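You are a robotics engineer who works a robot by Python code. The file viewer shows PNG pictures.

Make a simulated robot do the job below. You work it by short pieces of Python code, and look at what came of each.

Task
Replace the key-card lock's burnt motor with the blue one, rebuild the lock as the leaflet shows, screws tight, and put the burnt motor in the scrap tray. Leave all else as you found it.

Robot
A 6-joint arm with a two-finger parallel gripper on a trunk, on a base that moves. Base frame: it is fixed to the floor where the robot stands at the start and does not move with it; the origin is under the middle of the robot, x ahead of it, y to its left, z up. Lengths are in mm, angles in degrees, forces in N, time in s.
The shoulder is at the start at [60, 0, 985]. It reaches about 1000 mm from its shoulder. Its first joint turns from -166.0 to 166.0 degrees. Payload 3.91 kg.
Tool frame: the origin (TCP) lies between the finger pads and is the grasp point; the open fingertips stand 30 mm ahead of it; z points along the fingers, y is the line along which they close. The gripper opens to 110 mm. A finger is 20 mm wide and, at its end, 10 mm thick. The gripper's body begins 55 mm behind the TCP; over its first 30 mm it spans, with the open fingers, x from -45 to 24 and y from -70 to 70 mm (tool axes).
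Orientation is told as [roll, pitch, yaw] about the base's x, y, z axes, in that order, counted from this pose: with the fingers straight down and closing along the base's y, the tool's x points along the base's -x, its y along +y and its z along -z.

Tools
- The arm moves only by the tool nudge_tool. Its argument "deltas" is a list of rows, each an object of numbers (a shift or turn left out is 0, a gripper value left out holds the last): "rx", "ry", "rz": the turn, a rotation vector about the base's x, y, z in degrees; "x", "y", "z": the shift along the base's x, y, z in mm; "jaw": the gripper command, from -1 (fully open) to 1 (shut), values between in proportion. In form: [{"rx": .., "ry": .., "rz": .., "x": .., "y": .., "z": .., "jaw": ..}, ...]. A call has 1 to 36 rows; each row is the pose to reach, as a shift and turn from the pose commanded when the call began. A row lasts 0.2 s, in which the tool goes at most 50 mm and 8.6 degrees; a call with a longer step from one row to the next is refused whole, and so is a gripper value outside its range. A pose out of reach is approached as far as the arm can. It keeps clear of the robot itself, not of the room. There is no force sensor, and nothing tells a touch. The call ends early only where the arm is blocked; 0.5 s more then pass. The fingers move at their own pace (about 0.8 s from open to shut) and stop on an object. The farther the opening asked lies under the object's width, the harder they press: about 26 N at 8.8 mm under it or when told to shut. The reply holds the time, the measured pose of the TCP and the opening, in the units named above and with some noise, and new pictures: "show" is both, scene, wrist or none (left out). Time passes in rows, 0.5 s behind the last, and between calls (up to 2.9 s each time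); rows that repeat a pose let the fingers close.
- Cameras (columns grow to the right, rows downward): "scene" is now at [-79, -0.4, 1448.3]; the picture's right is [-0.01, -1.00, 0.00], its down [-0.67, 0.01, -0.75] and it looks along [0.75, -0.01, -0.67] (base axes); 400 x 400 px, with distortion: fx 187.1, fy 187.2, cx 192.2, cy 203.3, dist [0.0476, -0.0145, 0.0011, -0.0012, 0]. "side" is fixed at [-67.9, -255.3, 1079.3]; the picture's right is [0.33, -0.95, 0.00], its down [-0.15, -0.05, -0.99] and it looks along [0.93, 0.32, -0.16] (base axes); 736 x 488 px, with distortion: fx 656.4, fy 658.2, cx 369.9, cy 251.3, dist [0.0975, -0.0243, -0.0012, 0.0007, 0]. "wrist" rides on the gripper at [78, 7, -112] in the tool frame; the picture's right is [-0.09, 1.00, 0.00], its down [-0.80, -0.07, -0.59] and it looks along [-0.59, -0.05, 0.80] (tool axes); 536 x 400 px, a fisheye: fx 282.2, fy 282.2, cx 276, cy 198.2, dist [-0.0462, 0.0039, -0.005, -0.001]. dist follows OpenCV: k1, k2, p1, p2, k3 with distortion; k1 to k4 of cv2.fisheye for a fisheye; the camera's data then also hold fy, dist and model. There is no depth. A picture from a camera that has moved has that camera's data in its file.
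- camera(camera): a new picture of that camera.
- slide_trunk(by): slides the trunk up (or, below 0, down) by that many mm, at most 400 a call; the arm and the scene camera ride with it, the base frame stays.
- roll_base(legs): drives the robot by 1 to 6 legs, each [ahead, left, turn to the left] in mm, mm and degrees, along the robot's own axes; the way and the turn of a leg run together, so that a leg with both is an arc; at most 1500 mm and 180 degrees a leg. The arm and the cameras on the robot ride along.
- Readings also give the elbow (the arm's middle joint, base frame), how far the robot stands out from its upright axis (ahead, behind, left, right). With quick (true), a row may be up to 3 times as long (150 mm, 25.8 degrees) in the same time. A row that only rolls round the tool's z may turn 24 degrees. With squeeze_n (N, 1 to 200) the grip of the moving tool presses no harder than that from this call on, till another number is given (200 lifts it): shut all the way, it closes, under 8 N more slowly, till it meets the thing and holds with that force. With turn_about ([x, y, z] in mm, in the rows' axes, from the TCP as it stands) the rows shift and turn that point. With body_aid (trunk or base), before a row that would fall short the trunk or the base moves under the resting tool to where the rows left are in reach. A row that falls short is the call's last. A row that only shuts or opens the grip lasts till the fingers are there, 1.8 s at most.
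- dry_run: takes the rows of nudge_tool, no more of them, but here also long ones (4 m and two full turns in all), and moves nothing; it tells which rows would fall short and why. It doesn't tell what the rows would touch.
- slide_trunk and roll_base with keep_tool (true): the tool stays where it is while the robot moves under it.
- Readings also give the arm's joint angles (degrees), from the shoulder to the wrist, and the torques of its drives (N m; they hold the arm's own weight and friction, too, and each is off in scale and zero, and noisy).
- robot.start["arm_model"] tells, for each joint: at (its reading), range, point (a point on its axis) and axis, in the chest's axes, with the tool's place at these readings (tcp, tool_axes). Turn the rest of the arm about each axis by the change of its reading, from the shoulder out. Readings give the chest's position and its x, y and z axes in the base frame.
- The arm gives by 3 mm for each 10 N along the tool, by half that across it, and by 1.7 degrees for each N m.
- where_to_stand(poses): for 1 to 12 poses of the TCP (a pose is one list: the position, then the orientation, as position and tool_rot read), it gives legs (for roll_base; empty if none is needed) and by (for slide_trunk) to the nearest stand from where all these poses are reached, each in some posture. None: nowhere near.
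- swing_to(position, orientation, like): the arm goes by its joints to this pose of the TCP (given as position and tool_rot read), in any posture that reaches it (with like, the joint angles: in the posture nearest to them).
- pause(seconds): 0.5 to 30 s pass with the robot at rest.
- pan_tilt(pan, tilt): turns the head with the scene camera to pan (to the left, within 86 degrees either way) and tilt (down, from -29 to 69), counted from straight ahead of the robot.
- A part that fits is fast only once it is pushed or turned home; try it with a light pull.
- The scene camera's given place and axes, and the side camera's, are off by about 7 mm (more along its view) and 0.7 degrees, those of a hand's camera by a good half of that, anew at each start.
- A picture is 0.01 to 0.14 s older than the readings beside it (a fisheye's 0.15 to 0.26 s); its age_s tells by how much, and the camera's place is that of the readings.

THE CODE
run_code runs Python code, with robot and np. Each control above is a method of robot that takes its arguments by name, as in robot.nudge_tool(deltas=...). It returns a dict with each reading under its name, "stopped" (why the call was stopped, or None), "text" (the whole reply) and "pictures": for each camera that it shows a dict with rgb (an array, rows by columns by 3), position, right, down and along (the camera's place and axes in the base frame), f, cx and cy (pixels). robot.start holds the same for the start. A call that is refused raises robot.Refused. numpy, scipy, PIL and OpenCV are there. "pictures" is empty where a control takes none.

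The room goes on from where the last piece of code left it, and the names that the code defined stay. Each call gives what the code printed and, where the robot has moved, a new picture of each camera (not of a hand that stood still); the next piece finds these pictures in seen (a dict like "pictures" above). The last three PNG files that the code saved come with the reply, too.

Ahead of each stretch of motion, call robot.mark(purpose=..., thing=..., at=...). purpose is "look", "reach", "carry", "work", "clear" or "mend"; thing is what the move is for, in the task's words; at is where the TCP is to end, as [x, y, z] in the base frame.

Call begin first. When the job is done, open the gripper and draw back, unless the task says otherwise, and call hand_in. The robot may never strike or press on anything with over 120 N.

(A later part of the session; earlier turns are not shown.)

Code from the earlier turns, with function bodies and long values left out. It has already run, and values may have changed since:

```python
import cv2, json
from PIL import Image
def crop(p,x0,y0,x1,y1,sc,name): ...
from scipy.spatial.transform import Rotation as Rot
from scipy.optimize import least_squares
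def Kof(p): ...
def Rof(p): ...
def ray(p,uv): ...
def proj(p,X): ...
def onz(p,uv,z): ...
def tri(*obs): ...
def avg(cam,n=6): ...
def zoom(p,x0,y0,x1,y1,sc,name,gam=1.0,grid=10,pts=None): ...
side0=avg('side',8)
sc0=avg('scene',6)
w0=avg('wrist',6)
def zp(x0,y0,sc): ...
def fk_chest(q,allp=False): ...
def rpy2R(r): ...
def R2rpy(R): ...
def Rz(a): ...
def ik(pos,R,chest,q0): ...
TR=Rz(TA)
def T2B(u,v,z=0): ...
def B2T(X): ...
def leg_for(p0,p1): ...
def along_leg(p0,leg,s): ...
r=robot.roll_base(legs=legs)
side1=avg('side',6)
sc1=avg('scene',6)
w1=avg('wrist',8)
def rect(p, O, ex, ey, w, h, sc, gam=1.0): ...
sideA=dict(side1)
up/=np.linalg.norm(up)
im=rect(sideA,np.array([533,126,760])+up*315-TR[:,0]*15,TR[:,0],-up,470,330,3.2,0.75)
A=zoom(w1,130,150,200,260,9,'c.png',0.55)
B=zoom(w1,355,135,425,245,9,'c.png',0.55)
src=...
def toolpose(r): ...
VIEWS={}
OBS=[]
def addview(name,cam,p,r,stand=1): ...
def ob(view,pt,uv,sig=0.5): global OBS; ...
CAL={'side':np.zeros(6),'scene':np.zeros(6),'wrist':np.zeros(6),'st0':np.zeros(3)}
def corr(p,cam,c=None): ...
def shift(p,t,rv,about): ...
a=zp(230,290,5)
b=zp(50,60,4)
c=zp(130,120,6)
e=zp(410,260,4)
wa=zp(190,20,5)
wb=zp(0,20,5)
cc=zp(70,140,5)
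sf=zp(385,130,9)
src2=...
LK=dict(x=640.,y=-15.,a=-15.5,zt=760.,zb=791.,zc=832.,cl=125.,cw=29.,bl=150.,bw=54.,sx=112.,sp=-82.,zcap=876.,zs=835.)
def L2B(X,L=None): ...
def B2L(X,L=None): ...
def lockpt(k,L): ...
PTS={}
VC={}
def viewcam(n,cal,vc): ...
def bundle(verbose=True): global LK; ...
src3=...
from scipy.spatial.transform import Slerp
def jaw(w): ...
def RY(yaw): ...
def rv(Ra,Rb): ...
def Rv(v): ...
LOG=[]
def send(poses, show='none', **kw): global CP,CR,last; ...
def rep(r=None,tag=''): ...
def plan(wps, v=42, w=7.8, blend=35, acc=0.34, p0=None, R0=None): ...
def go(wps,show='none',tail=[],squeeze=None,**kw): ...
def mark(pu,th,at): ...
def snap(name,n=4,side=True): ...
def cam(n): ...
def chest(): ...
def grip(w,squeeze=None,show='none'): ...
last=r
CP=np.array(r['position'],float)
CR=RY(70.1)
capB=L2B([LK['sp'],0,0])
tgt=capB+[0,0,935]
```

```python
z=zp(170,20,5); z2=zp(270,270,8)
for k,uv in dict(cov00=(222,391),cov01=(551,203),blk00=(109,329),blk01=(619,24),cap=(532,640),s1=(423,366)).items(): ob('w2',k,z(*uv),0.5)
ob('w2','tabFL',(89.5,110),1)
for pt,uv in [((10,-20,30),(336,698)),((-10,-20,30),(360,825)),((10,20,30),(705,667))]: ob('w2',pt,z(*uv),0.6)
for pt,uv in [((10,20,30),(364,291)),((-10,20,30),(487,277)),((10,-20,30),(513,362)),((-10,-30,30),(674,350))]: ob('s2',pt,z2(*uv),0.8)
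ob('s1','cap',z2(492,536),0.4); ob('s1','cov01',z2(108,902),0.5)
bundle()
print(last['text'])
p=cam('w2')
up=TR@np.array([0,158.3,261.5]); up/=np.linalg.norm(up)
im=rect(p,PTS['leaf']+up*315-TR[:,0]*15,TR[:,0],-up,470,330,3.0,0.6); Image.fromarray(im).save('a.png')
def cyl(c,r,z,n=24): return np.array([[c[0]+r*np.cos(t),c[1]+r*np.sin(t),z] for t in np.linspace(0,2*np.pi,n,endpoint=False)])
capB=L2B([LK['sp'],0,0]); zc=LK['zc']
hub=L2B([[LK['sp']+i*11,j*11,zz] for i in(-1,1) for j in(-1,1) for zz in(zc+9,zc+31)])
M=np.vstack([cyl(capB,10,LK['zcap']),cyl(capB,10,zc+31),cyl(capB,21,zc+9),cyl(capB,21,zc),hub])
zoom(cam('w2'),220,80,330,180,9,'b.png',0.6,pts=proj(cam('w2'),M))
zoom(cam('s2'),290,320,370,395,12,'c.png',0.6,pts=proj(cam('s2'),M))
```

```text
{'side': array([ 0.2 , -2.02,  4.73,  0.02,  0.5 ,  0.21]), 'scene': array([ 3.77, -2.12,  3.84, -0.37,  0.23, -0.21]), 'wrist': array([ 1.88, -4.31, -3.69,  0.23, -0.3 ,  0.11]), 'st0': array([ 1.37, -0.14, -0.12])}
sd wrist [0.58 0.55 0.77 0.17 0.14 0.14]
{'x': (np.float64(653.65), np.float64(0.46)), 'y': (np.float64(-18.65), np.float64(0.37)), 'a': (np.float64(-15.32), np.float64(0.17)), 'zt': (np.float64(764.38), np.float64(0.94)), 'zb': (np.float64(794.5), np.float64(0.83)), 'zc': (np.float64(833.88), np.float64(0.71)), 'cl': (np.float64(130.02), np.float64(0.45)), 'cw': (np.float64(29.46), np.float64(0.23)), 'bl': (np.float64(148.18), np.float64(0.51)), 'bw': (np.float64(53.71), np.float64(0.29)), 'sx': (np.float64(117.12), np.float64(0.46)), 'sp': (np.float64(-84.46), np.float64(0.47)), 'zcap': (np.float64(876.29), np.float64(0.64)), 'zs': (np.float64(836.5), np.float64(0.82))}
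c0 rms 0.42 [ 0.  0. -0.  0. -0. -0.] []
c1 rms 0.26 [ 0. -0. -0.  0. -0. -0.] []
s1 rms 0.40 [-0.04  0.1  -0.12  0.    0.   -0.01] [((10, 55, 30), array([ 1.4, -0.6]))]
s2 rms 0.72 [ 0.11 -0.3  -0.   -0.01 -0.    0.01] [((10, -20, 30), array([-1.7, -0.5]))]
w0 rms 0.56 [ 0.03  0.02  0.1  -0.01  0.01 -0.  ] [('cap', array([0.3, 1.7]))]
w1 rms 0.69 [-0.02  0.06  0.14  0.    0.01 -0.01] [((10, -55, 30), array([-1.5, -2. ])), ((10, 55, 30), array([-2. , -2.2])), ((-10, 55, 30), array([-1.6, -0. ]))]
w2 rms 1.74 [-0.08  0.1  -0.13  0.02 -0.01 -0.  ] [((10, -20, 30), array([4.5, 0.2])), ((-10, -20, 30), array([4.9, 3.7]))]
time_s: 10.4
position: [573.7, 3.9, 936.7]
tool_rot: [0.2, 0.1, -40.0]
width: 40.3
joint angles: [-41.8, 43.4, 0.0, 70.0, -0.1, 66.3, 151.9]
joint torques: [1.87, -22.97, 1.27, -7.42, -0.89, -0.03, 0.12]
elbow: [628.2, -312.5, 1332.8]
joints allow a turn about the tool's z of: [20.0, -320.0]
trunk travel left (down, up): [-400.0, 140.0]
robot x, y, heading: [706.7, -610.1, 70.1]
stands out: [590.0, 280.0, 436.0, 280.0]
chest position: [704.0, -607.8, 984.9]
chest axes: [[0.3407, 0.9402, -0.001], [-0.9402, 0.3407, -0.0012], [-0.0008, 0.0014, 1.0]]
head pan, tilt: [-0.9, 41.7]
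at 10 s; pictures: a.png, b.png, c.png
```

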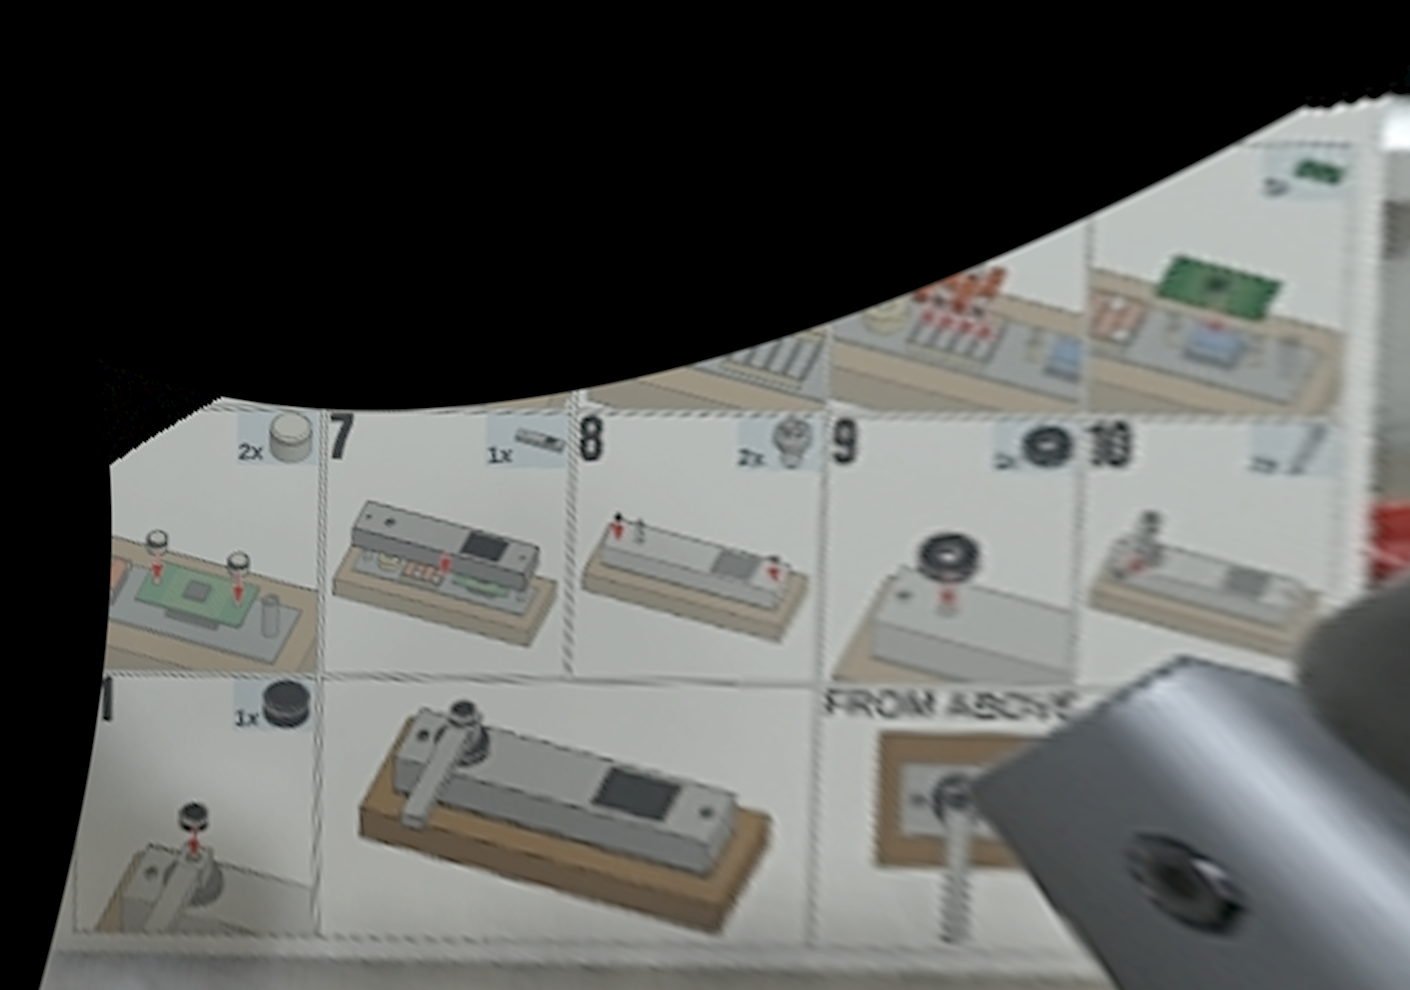

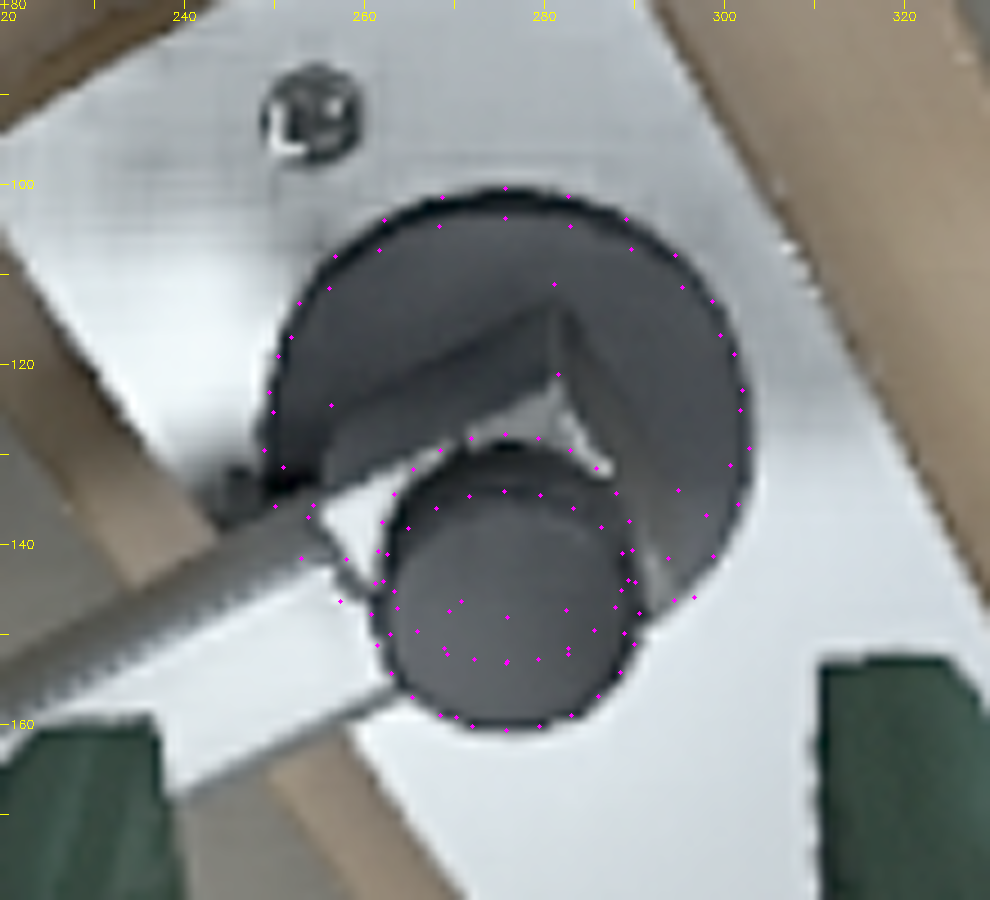

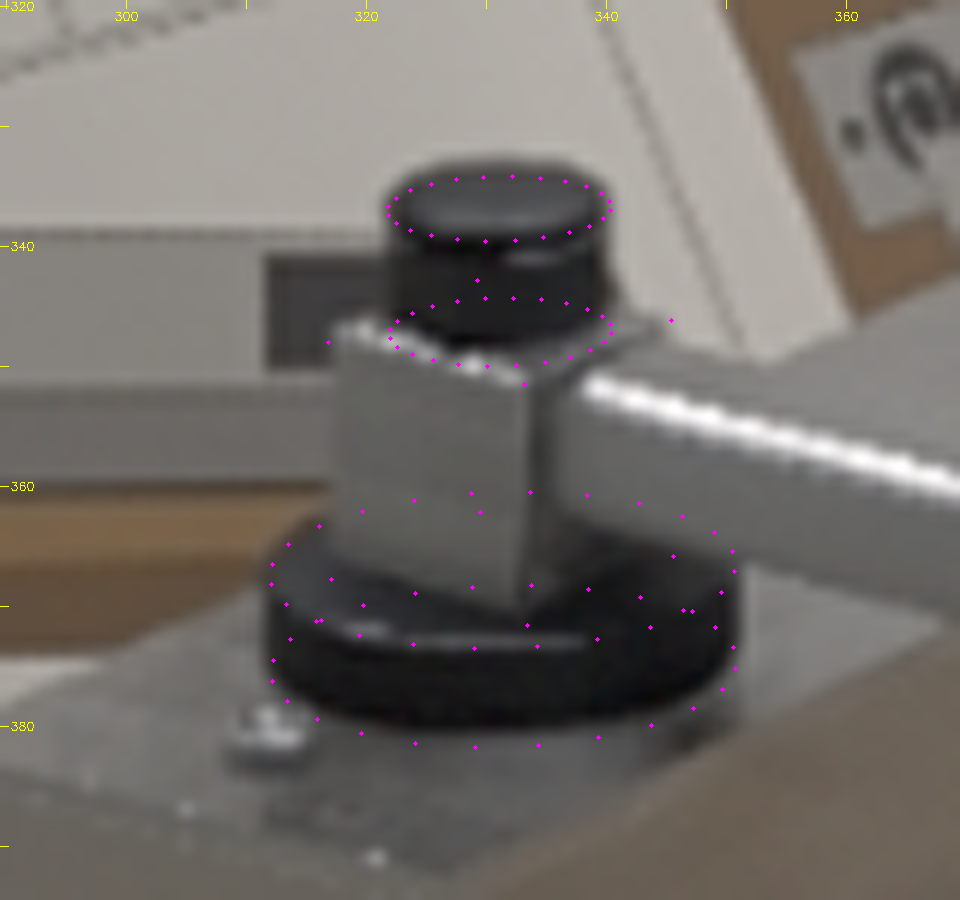

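```python
src2b=src2.replace("LK=dict(x=640.,y=-15.,a=-15.5,zt=760.,zb=791.,zc=832.,cl=125.,cw=29.,bl=150.,bw=54.,sx=112.,sp=-82.,zcap=876.,zs=835.)\n","").replace("PTS={}; VC={}\n","")
src2b=src2b.replace("tp+tR@np.array(o[1],float)","tp+tR@fing(o[1],L)").replace("cal['st0']/[3,3,.3]]","cal['st0']/[3,3,.3],[L['fx']/.7,L['fy']/1.5,L['fz']/1.]]")
def fing(k,L): return np.array([k[0]+np.sign(k[0])*L['fx'],k[1]+np.sign(k[1])*L['fy'],k[2]+L['fz']])
LK.update(fx=0.,fy=0.,fz=0.); exec(src2b); bundle()
capB=L2B([LK['sp'],0,0]); print(capB)
CP=CP+np.array([1.0,1.1,1.3])
tgt=capB+[0,0,LK['zcap']-8.5+30]
mark('reach','handle cap',tgt)
go([(tgt,RY(-40),40,16)])
snap('3')
zoom(VIEWS['w3']['p'],200,100,350,240,7,'a.png',0.6)
zoom(VIEWS['s3']['p'],280,290,390,395,9,'b.png',0.6)
```

```text
{'side': array([-0.8 , -1.52,  1.71,  0.08,  0.57,  0.23]), 'scene': array([ 3.95, -2.25, -0.33, -0.36,  0.3 , -0.2 ]), 'wrist': array([ 2.1 , -4.27, -5.85,  0.16, -0.34,  0.09]), 'st0': array([ 0.83,  0.77, -0.07])}
sd wrist [0.64 0.8  1.34 0.17 0.15 0.14]
{'x': (np.float64(653.59), np.float64(0.47)), 'y': (np.float64(-18.58), np.float64(0.37)), 'a': (np.float64(-15.32), np.float64(0.17)), 'zt': (np.float64(764.1), np.float64(1.38)), 'zb': (np.float64(794.35), np.float64(1.29)), 'zc': (np.float64(833.85), np.float64(1.21)), 'cl': (np.float64(130.7), np.float64(0.53)), 'cw': (np.float64(29.66), np.float64(0.25)), 'bl': (np.float64(148.96), np.float64(0.6)), 'bw': (np.float64(54.01), np.float64(0.32)), 'sx': (np.float64(117.72), np.float64(0.53)), 'sp': (np.float64(-84.8), np.float64(0.49)), 'zcap': (np.float64(876.42), np.float64(1.15)), 'zs': (np.float64(836.5), np.float64(1.28)), 'fx': (np.float64(-0.36), np.float64(0.22)), 'fy': (np.float64(1.43), np.float64(0.38)), 'fz': (np.float64(0.02), np.float64(0.96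))}
c0 rms 0.44 [-0.  0. -0. -0.  0. -0.] []
c1 rms 0.29 [-0.  0.  0. -0.  0. -0.] []
s1 rms 0.38 [0.01 0.02 0.03 0.   0.   0.  ] []
s2 rms 0.45 [ 0.09 -0.19  0.02 -0.01 -0.   -0.  ] []
w0 rms 0.55 [ 0.02  0.04  0.08 -0.01  0.01 -0.  ] [('cap', array([0.4, 1.6]))]
w1 rms 0.64 [ 0.09  0.09  0.05  0.01 -0.   -0.01] [((10, -55, 30), array([-2.4, -1.2])), ((-10, -55, 30), array([-2. , -0.7])), ((10, 55, 30), array([-1. , -1.5]))]
w2 rms 1.37 [-0.2   0.04 -0.2   0.01 -0.    0.  ] [((10, -20, 30), array([2.5, 1.1])), ((-10, -20, 30), array([2.8, 3.1])), ((10, 20, 30), array([3. , 1.5]))]
[571.81   3.83   0.  ]
 t12 L [-84.93  -1.83 897.1 ] rot [0.2, 0.1, -40.0] err [-0.61 -1.73 -0.82] [ 0.22 -0.05 -0.  ] w 40.3 q [-42.0, 46.3, 0.0, 72.1, -0.1, 61.4, 152.0] tq [2.12, -23.24, 1.17, -7.62, -0.76, -0.08, 0.18]
at 12 s; pictures: scene, wrist, side, a.png, b.png
```

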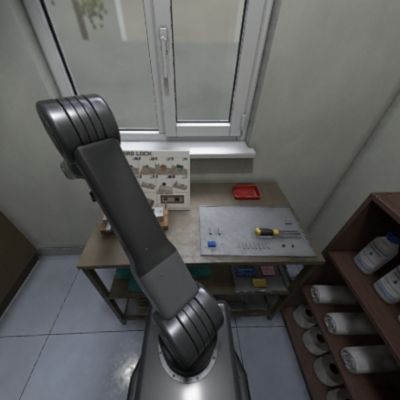

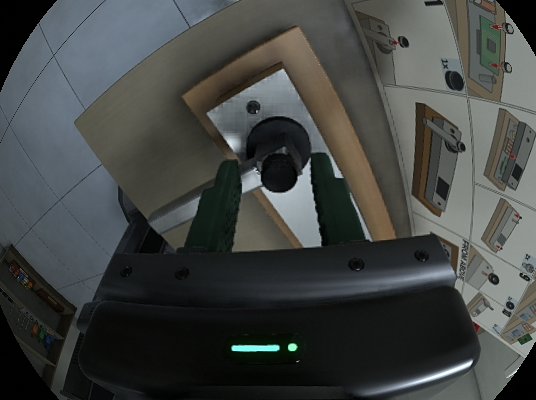

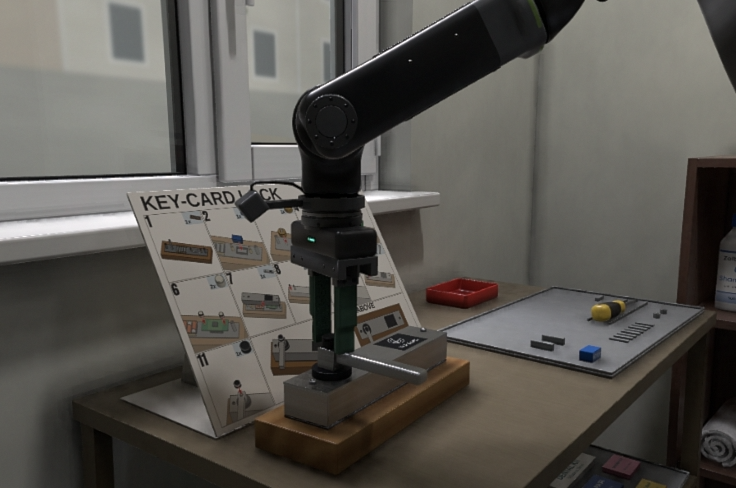

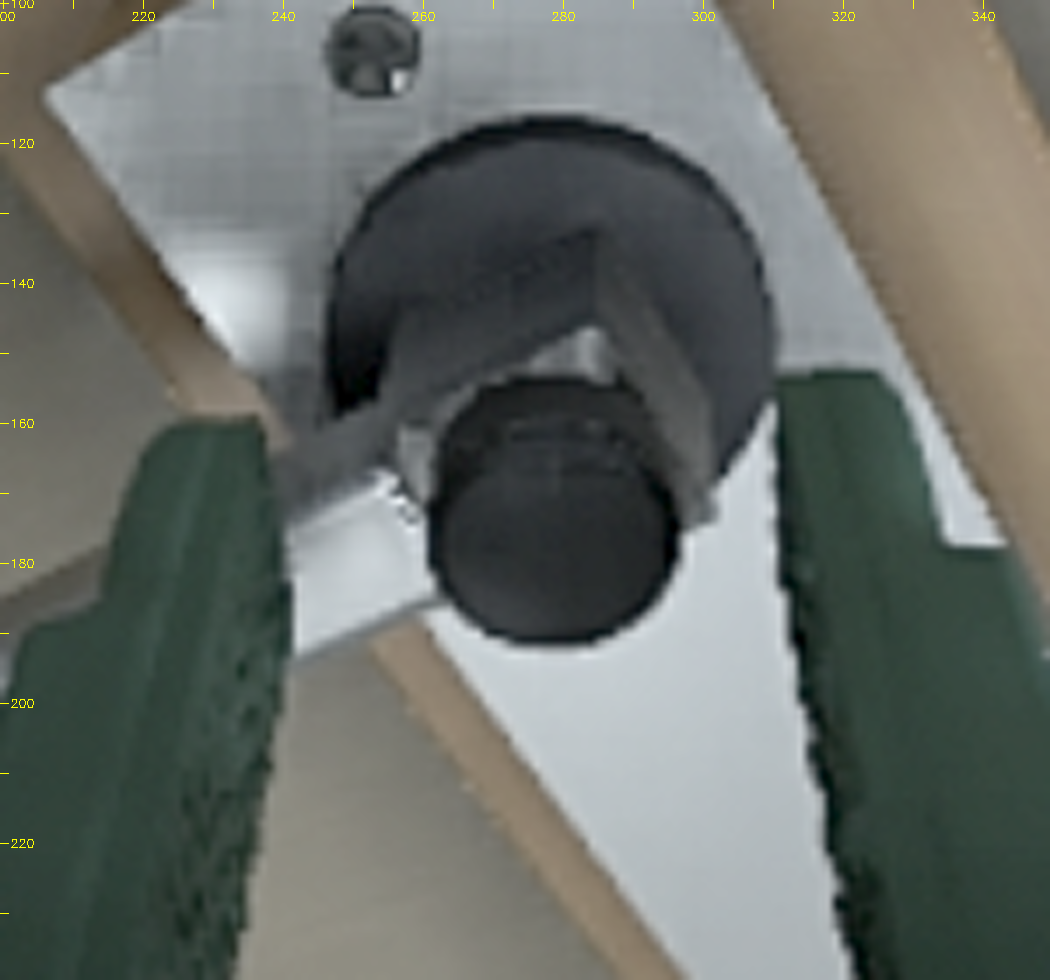

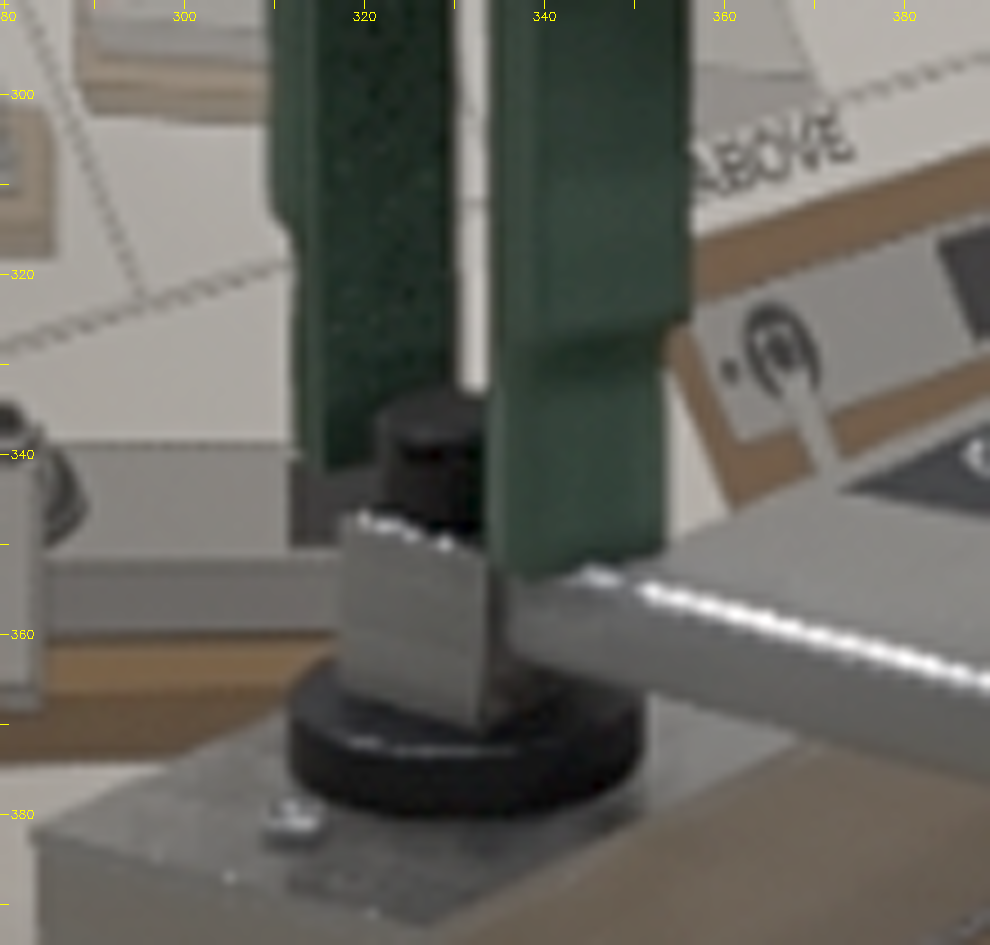

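```python
for n in ['w0','w1','w2','w3']:
    v=VIEWS[n]; tp,tR=v['tp']; p=v['p']
    print(n,'cam in tool',(p['position']-tp)@tR, np.degrees(Rot.from_matrix(tR.T@Rof(p)).as_rotvec()),'campos',p['position'],np.ptp([q['pictures']['wrist']['position'] for q in p['rd']],axis=0))
print(w1['rd'][0].keys())
print(seen['wrist']['position'],robot.start['pictures']['wrist']['position'])
print(last['text'])
print([ (c,R2rpy(R)) for c,R,_ in LOG])
```

```text
w0 cam in tool [  78.99    5.34 -110.1 ] [-27.55 -30.19  91.48] campos [ 403.3  197.9 1131.5] [0. 0. 0.]
w1 cam in tool [  76.85    7.68 -110.88] [-27.6  -30.2   91.51] campos [ 655.2 -160.1 1132.6] [0. 0. 0.]
w2 cam in tool [  78.29    5.09 -110.35] [-27.54 -30.26  91.42] campos [ 516.9   57.7 1047.2] [0. 0. 0.]
w3 cam in tool [  78.47    6.24 -110.14] [-27.59 -30.18  91.47] campos [ 515.    56.9 1007.4] [0. 0. 0.]
dict_keys(['stopped', 'text', 'taken', 'pictures'])
[ 515.    56.9 1007.4] [ 403.3  197.9 1131.5]
time_s: 11.9
position: [571.2, 2.1, 897.1]
tool_rot: [0.2, 0.1, -40.0]
width: 40.3
joint angles: [-42.0, 46.3, 0.0, 72.1, -0.1, 61.4, 152.0]
joint torques: [2.12, -23.24, 1.17, -7.62, -0.76, -0.08, 0.18]
elbow: [623.0, -297.3, 1315.4]
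joints allow a turn about the tool's z of: [20.0, -320.0]
trunk travel left (down, up): [-400.0, 140.0]
robot x, y, heading: [706.7, -610.1, 70.1]
stands out: [589.0, 280.0, 439.0, 280.0]
chest position: [703.9, -607.3, 984.5]
chest axes: [[0.3407, 0.9402, -0.0011], [-0.9402, 0.3407, -0.0013], [-0.0009, 0.0015, 1.0]]
head pan, tilt: [-0.9, 41.7]
[(array([572.39,   2.5 , 935.  ]), array([  0.,   0., -40.])), (array([571.81,   3.83, 897.92]), array([  0.,   0., -40.]))]
at 12 s; pictures: none, as the robot has not moved
```

```python
rs={'w0':robot.start,'w1':r,'w2':LOG[0][2],'w3':LOG[1][2]}
for n,rr in rs.items():
    cp=np.array(rr['chest position']); cR=np.array(rr['chest axes']).T
    p,R=fk_chest(np.array(rr['joint angles'])); P=cp+cR@p; RR=cR@R
    print(n,'fk',P,R2rpy(RR),'read',rr['position'],'cam in fk tool',(VIEWS[n]['p']['position']-P)@RR, 'cam-based',VIEWS[n]['p']['position']-VIEWS[n]['tp'][1]@np.array([78.15,6.1,-110.4]))
zoom(VIEWS['w3']['p'],170,10,350,200,6,'a.png',0.7,pts=proj(cam('w3'),[lockpt(k,LK) for k in['cov00','cov01','blk00','blk01','cap','s1']]))
```

```text
w0 fk [ 481.54  192.41 1021.33] [ 0.   -0.01  0.  ] read [482.3, 192.7, 1021.4] cam in fk tool [  78.23    5.5  -110.18] cam-based [ 481.46  191.94 1021.1 ]
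w1 fk [ 688.67  -91.8  1021.84] [-0.07  0.07 70.1 ] read [688.7, -90.7, 1021.6] cam in fk tool [  75.75    8.09 -110.67] cam-based [ 687.65  -88.94 1022.07]
w2 fk [572.77   1.73 937.67] [  0.22   0.19 -39.97] read [573.7, 3.9, 936.7] cam in fk tool [  79.14    7.42 -109.25] cam-based [572.95   3.21 936.64]
w3 fk [571.05   0.93 897.28] [  0.17   0.1  -39.87] read [571.2, 2.1, 897.1] cam in fk tool [  79.09    7.36 -109.97] cam-based [571.05   2.41 896.84]
at 12 s; pictures: a.png
```

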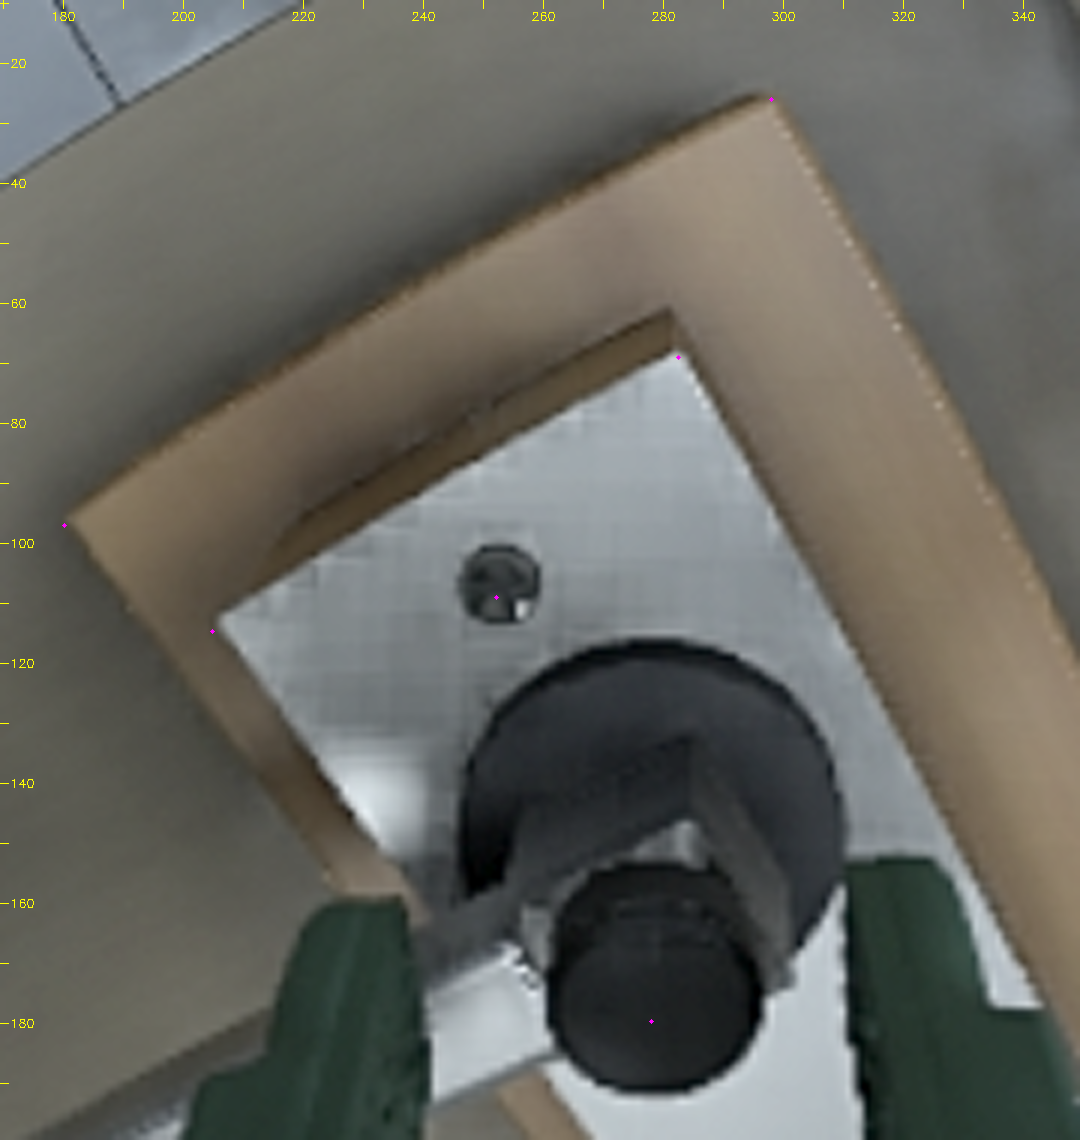

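```python
CT_R=Rot.from_matrix([VIEWS[n]['tp'][1].T@Rof(VIEWS[n]['p']) for n in['w0','w1','w2','w3']]).mean().as_matrix(); CT_P=np.array([78.15,6.1,-110.4])
def tool_from_cam(p):
    R=Rof(p)@CT_R.T; return p['position']-R@CT_P,R
for n in VIEWS: VIEWS[n]['tp']=tool_from_cam(VIEWS['w'+n[1:]]['p'])
def snap(name,n=4,side=True):
    w=avg('wrist',n); addview('w'+name,'wrist',w,last); VIEWS['w'+name]['tp']=tool_from_cam(w)
    if side: addview('s'+name,'side',avg('side',n),last); VIEWS['s'+name]['tp']=tool_from_cam(w)
    return cam('w'+name)
def now(): return tool_from_cam(robot.camera(camera='wrist')['pictures']['wrist'])
def rep(r=None,tag=''):
    r=r or last; p,R=now()
    print(tag,'t%.0f'%r['time_s'],'L',B2L(p),'rot',R2rpy(R),'err',p-CP,rv(CR,R),'w',r['width'],'q',r['joint angles'],'tq',r['joint torques'])
def fing(k,L): return np.array([k[0]+np.sign(k[0])*L['fx']+L['tx'],k[1]+np.sign(k[1])*L['fy']+L['ty'],k[2]+L['fz']])
LK.update(tx=0.,ty=0.)
src2b=src2b.replace("L['fz']/1.]]","L['fz']/1.5,L['tx']/1.,L['ty']/1.]]").replace("[.35,.35,.35,.08,.08,.08]","[.25,.25,.25,.05,.05,.05]"); exec(src2b)
z=zp(170,10,6); z2=zp(200,100,7); z3=zp(280,290,9)
for k,uv in dict(cov00=(217,620),cov01=(679,349),blk00=(66,518),blk01=(772,96),s1=(499,587)).items(): ob('w3',k,z(*uv),0.5)
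ob('w3','cap',z2(554,548),0.7)
ob('s3',(10,20,30),z3(323,472),0.7); ob('s3',(10,-20,30),z3(491,570),0.8); ob('s3',(-10,-30,30),z3(666,550),0.8)
bundle()
p,R=now(); print(B2L(p),R2rpy(R),p-CP)
```

```text
{'side': array([ 0.21, -2.1 ,  0.11,  0.  ,  0.48,  0.1 ]), 'scene': array([ 4.45, -2.17, -0.7 , -0.37,  0.27, -0.26]), 'wrist': array([ 0.82, -3.5 , -5.85,  0.34, -0.15,  0.05]), 'st0': array([ 0.1 ,  0.82, -0.06])}
sd wrist [0.81 1.06 1.45 0.17 0.14 0.12]
{'x': (np.float64(653.47), np.float64(0.39)), 'y': (np.float64(-18.78), np.float64(0.38)), 'a': (np.float64(-15.23), np.float64(0.16)), 'zt': (np.float64(763.18), np.float64(1.67)), 'zb': (np.float64(793.5), np.float64(1.59)), 'zc': (np.float64(833.05), np.float64(1.53)), 'cl': (np.float64(131.1), np.float64(0.51)), 'cw': (np.float64(29.63), np.float64(0.21)), 'bl': (np.float64(149.38), np.float64(0.57)), 'bw': (np.float64(54.14), np.float64(0.29)), 'sx': (np.float64(118.09), np.float64(0.49)), 'sp': (np.float64(-84.98), np.float64(0.45)), 'zcap': (np.float64(875.86), np.float64(1.48)), 'zs': (np.float64(835.72), np.float64(1.58)), 'fx': (np.float64(-0.64), np.float64(0.16)), 'fy': (np.float64(1.11), np.float64(0.25)), 'fz': (np.float64(0.27), np.float64(1.37)), 'tx': (np.float64(0.7), np.float64(0.44)), 'ty': (np.float64(-1.32), np.float64(0.49))}
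c0 rms 0.42 [-0.  0. -0. -0.  0.  0.] []
c1 rms 0.29 [-0. -0.  0.  0.  0.  0.] []
s1 rms 0.39 [ 0.01 -0.09 -0.07 -0.   -0.    0.  ] []
s2 rms 0.40 [ 0.02 -0.    0.06 -0.    0.    0.  ] []
s3 rms 0.63 [ 0.01  0.01  0.03 -0.   -0.    0.  ] [((-10, -30, 30), array([0.4, 1.3]))]
w0 rms 0.57 [ 0.01  0.02  0.04 -0.    0.   -0.  ] [('cap', array([0.3, 1.8]))]
w1 rms 0.36 [ 0.04  0.05  0.02  0.   -0.01 -0.01] []
w2 rms 0.47 [-0.26  0.28 -0.22  0.02  0.01 -0.  ] [((-10, -20, 30), array([0.3, 1.3]))]
w3 rms 0.17 [ 0.16 -0.24  0.13 -0.01 -0.    0.01] []
[-85.08  -1.13 896.83] [  0.23   0.11 -39.99] [-0.73 -1.35 -1.09]
at 12 s; pictures: none, as the robot has not moved
```

```python
dT=np.array([LK['tx'],LK['ty'],0.8]); CT_P=CT_P-dT; LK['tx']=LK['ty']=0.; LK['fz']-=0.8
for n in VIEWS: VIEWS[n]['tp']=tool_from_cam(VIEWS['w'+n[1:]]['p'])
def anchor(g=1.0):
    global CP
    p,R=now(); CP=CP+g*(p-CP)
anchor(); capB=L2B([LK['sp'],0,0])
tgt=capB+[0,0,896.8]; print(tgt-CP)
mark('reach','handle cap',tgt)
send([(tgt,CR,30),(tgt,CR,0)],squeeze_n=200); send([(tgt,CR,0)]); rep()
snap('4')
mark('work','handle cap',tgt+[0,0,3])
send([(tgt+[0,0,1.5],CR,None),(tgt+[0,0,3],CR,None)]); rep()
snap('5')
Image.fromarray(np.hstack([zoom(VIEWS[n]['p'],300,310,365,390,9,'b.png',0.6) for n in['s4','s5']])).save('b.png')
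Image.fromarray(np.hstack([zoom(VIEWS[n]['p'],230,95,320,210,7,'a.png',0.6) for n in['w4','w5']])).save('a.png')
```

```text
[1.77 1.62 0.77]
 t13 L [-85.13  -0.17 896.97] rot [  0.17   0.01 -39.98] err [-0.19 -0.12  0.17] [ 0.14 -0.1   0.02] w 19.8 q [-41.8, 46.4, 0.0, 71.8, -0.1, 61.7, 151.8] tq [1.66, -23.17, 1.37, -8.19, -0.52, -0.05, 0.12]
 t14 L [-84.65   1.49 897.53] rot [  0.05  -0.17 -39.9 ] err [ 0.71  1.35 -2.27] [-0.07 -0.16  0.1 ] w 19.8 q [-41.7, 46.4, 0.0, 71.6, 0.0, 62.1, 151.7] tq [1.57, -27.56, 1.02, -12.24, -1.52, -0.88, 0.2]
at 14 s; pictures: scene, wrist, side, b.png, a.png
```

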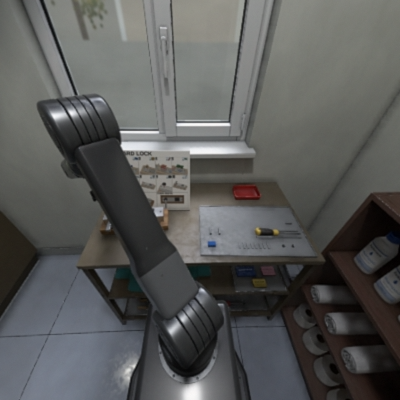

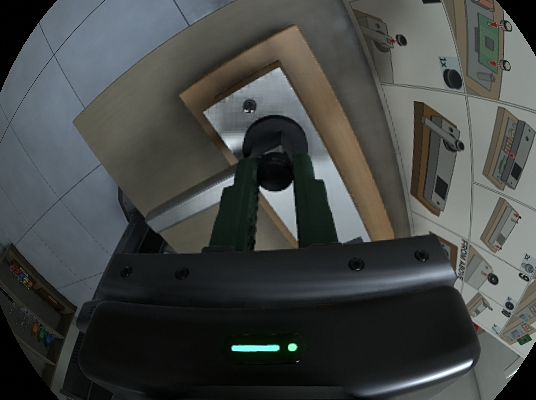

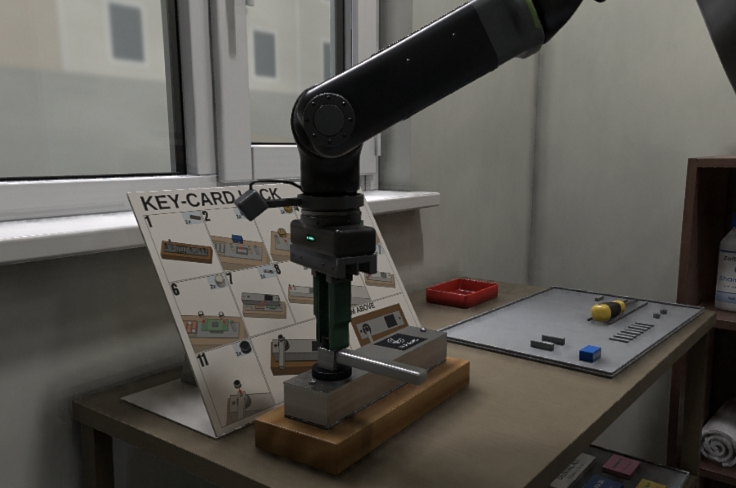

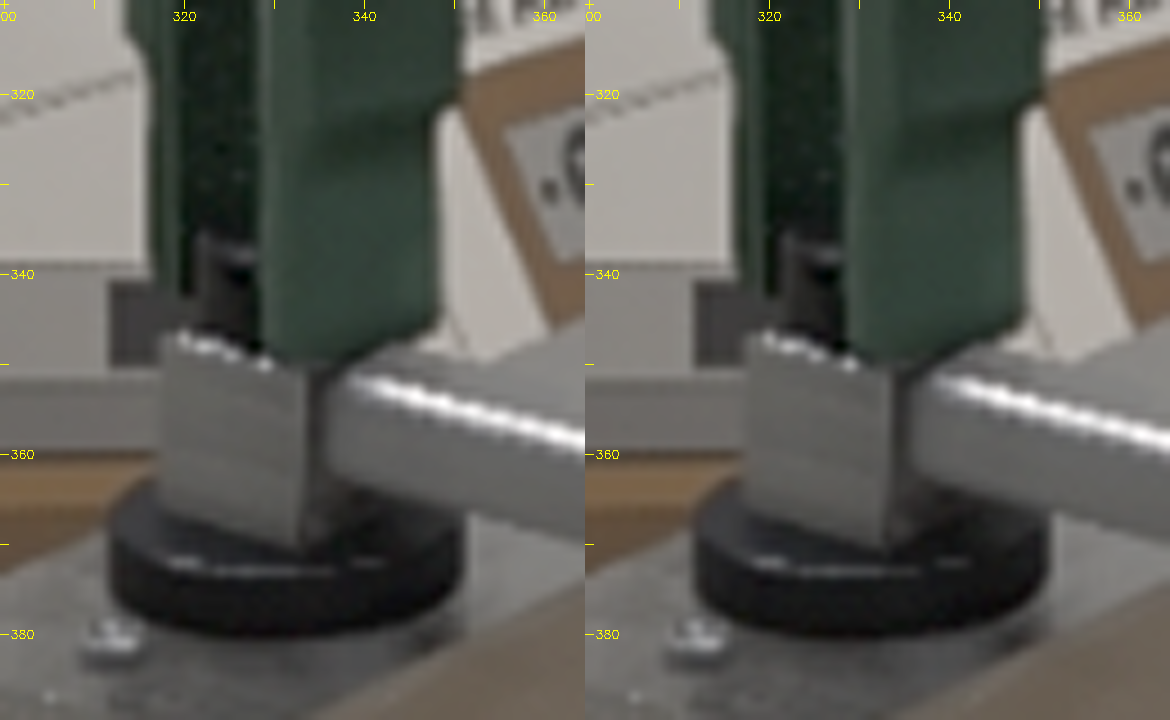

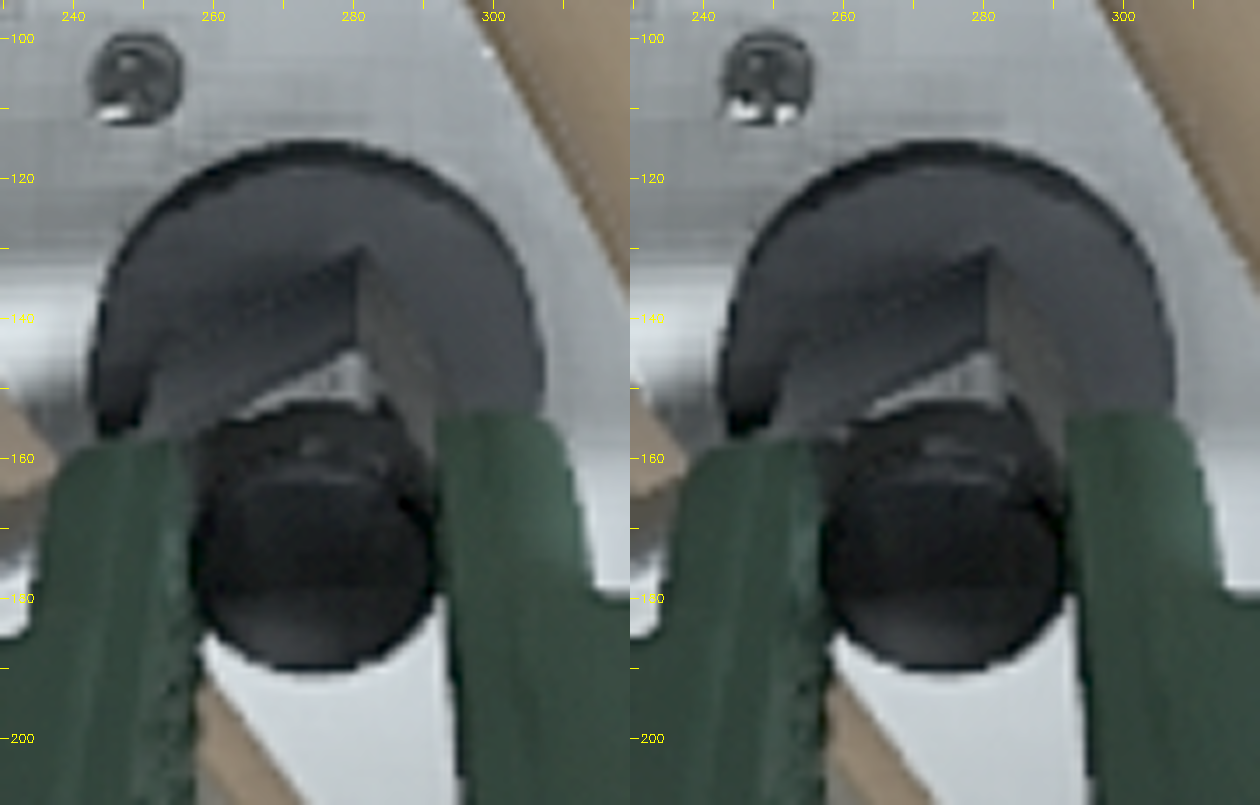

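```python
capG=tgt.copy()
mark('work','handle cap',tgt+[0,0,6.5])
send([(tgt+[0,0,4.7],CR,None),(tgt+[0,0,6.5],CR,None)]); rep()
snap('6')
Image.fromarray(np.hstack([zoom(VIEWS[n]['p'],300,310,365,390,9,'b.png',0.6) for n in['s4','s6']])).save('b.png')
Image.fromarray(np.hstack([zoom(VIEWS[n]['p'],230,95,320,210,7,'a.png',0.6) for n in['w4','w6']])).save('a.png')
```

```text
t14 L [-84.65   1.69 904.36] rot [  0.26   0.08 -40.03] err [0.76 1.55 1.06] [ 0.25 -0.1  -0.03] w 19.8 q [-41.7, 46.0, 0.0, 71.2, -0.1, 62.6, 151.7] tq [2.01, -23.31, 1.52, -7.92, -0.93, -0.07, 0.23]
at 14 s; pictures: scene, wrist, side, b.png, a.png
```

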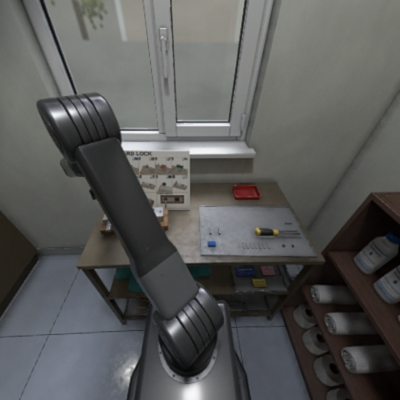

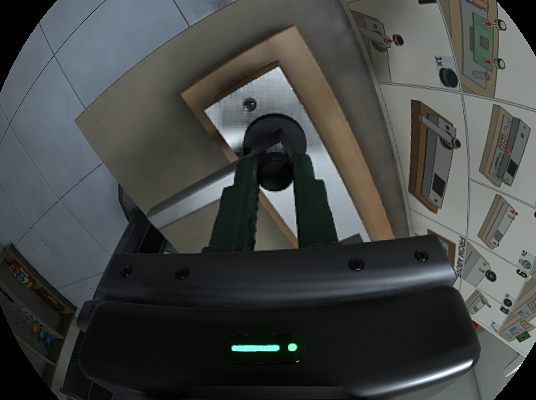

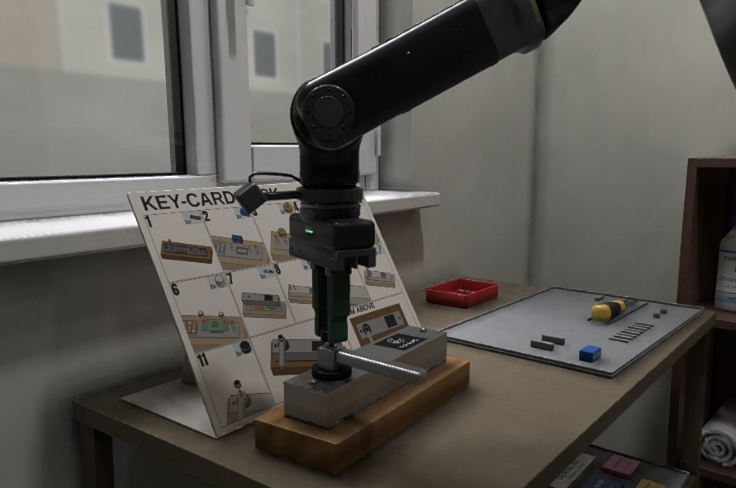

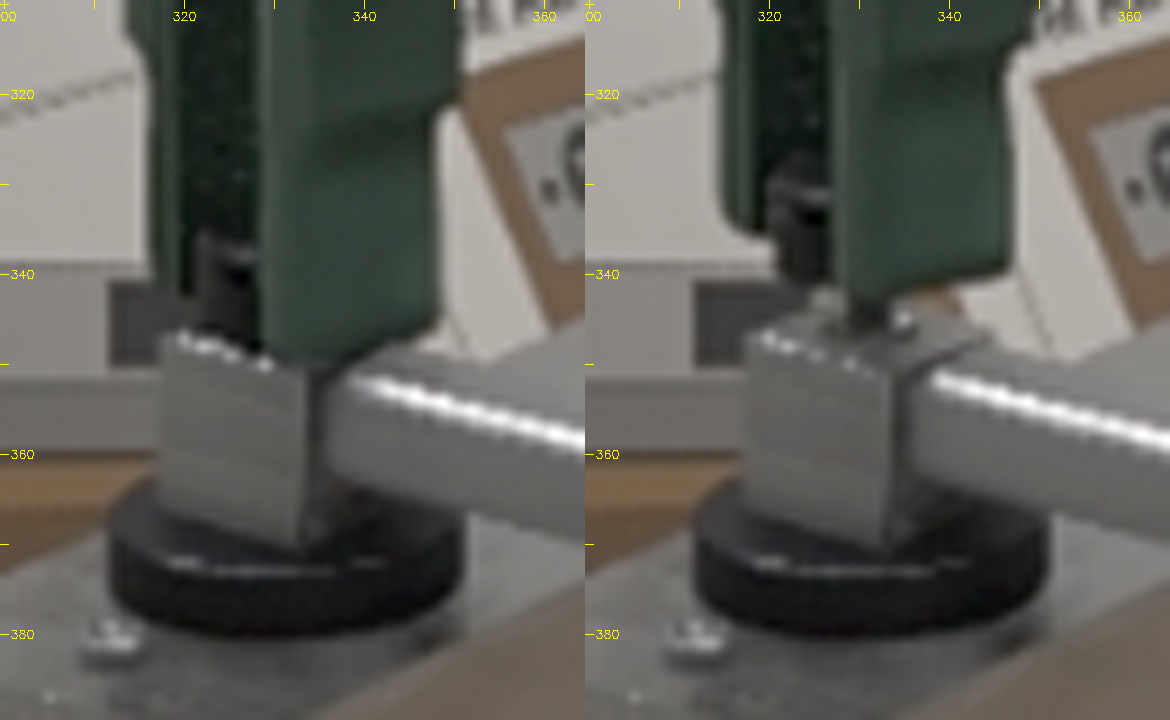

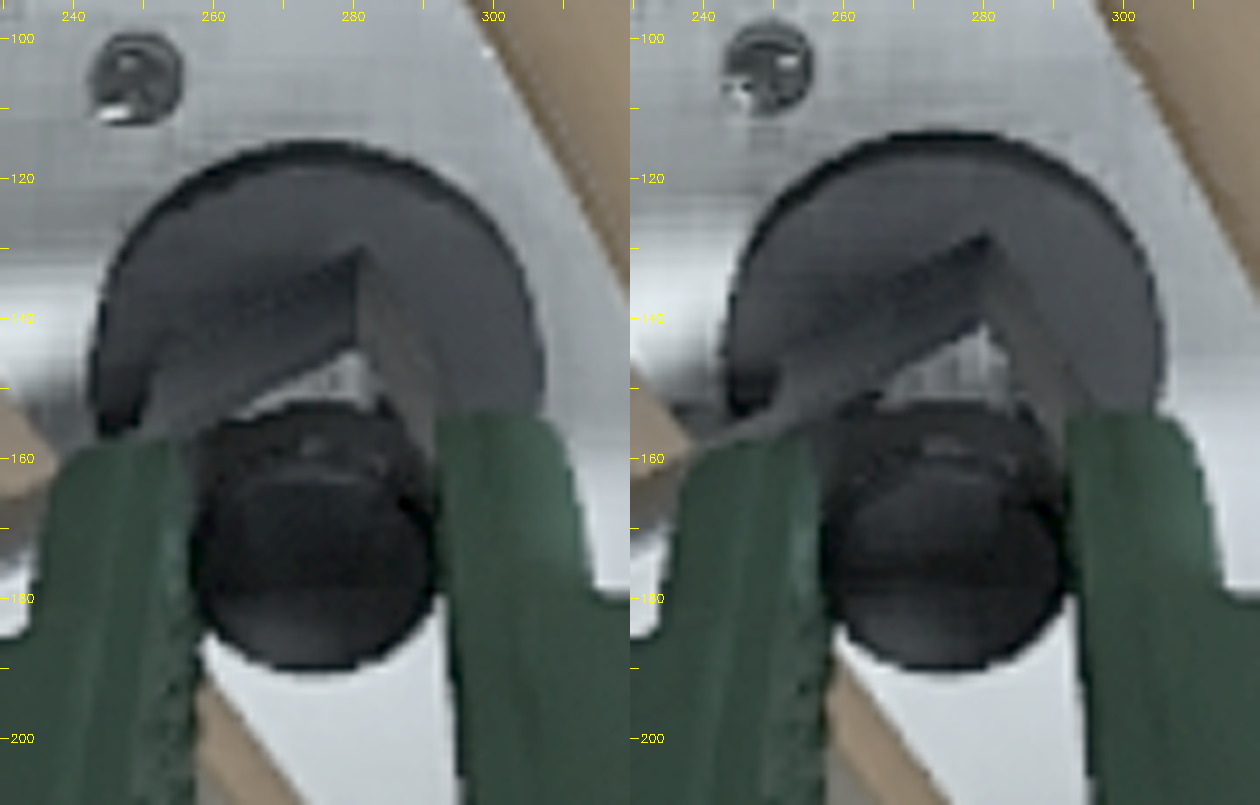

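```python
YL=LK['a']+90
def Lp(x,y,z): return L2B([x,y,z])
ZT=763.2
capP=Lp(25,-135,ZT+31.6)
mark('carry','handle cap',capP)
go([(np.r_[CP[:2],935],CR),(Lp(-20,-90,935),RY(15)),(Lp(25,-135,880),RY(YL)),(capP+[0,0,5],RY(YL),None,30)],blend=25)
snap('7')
p,R=now()
zoom(cam('s7'),380,330,520,488,6,'b.png',0.7,pts=proj(cam('s7'),cyl(p,9.5,ZT)))
```

```text
t19 L [  27.6  -135.04  802.36] rot [ 0.15  0.16 74.62] err [ 2.5  -0.72  2.56] [-0.12  0.18 -0.15] w 19.8 q [-40.6, 41.8, 0.0, 106.0, 0.4, 32.2, 35.6] tq [1.31, -18.21, 0.92, -3.79, -0.57, -0.15, 0.23]
at 19 s; pictures: scene, wrist, side, b.png
```

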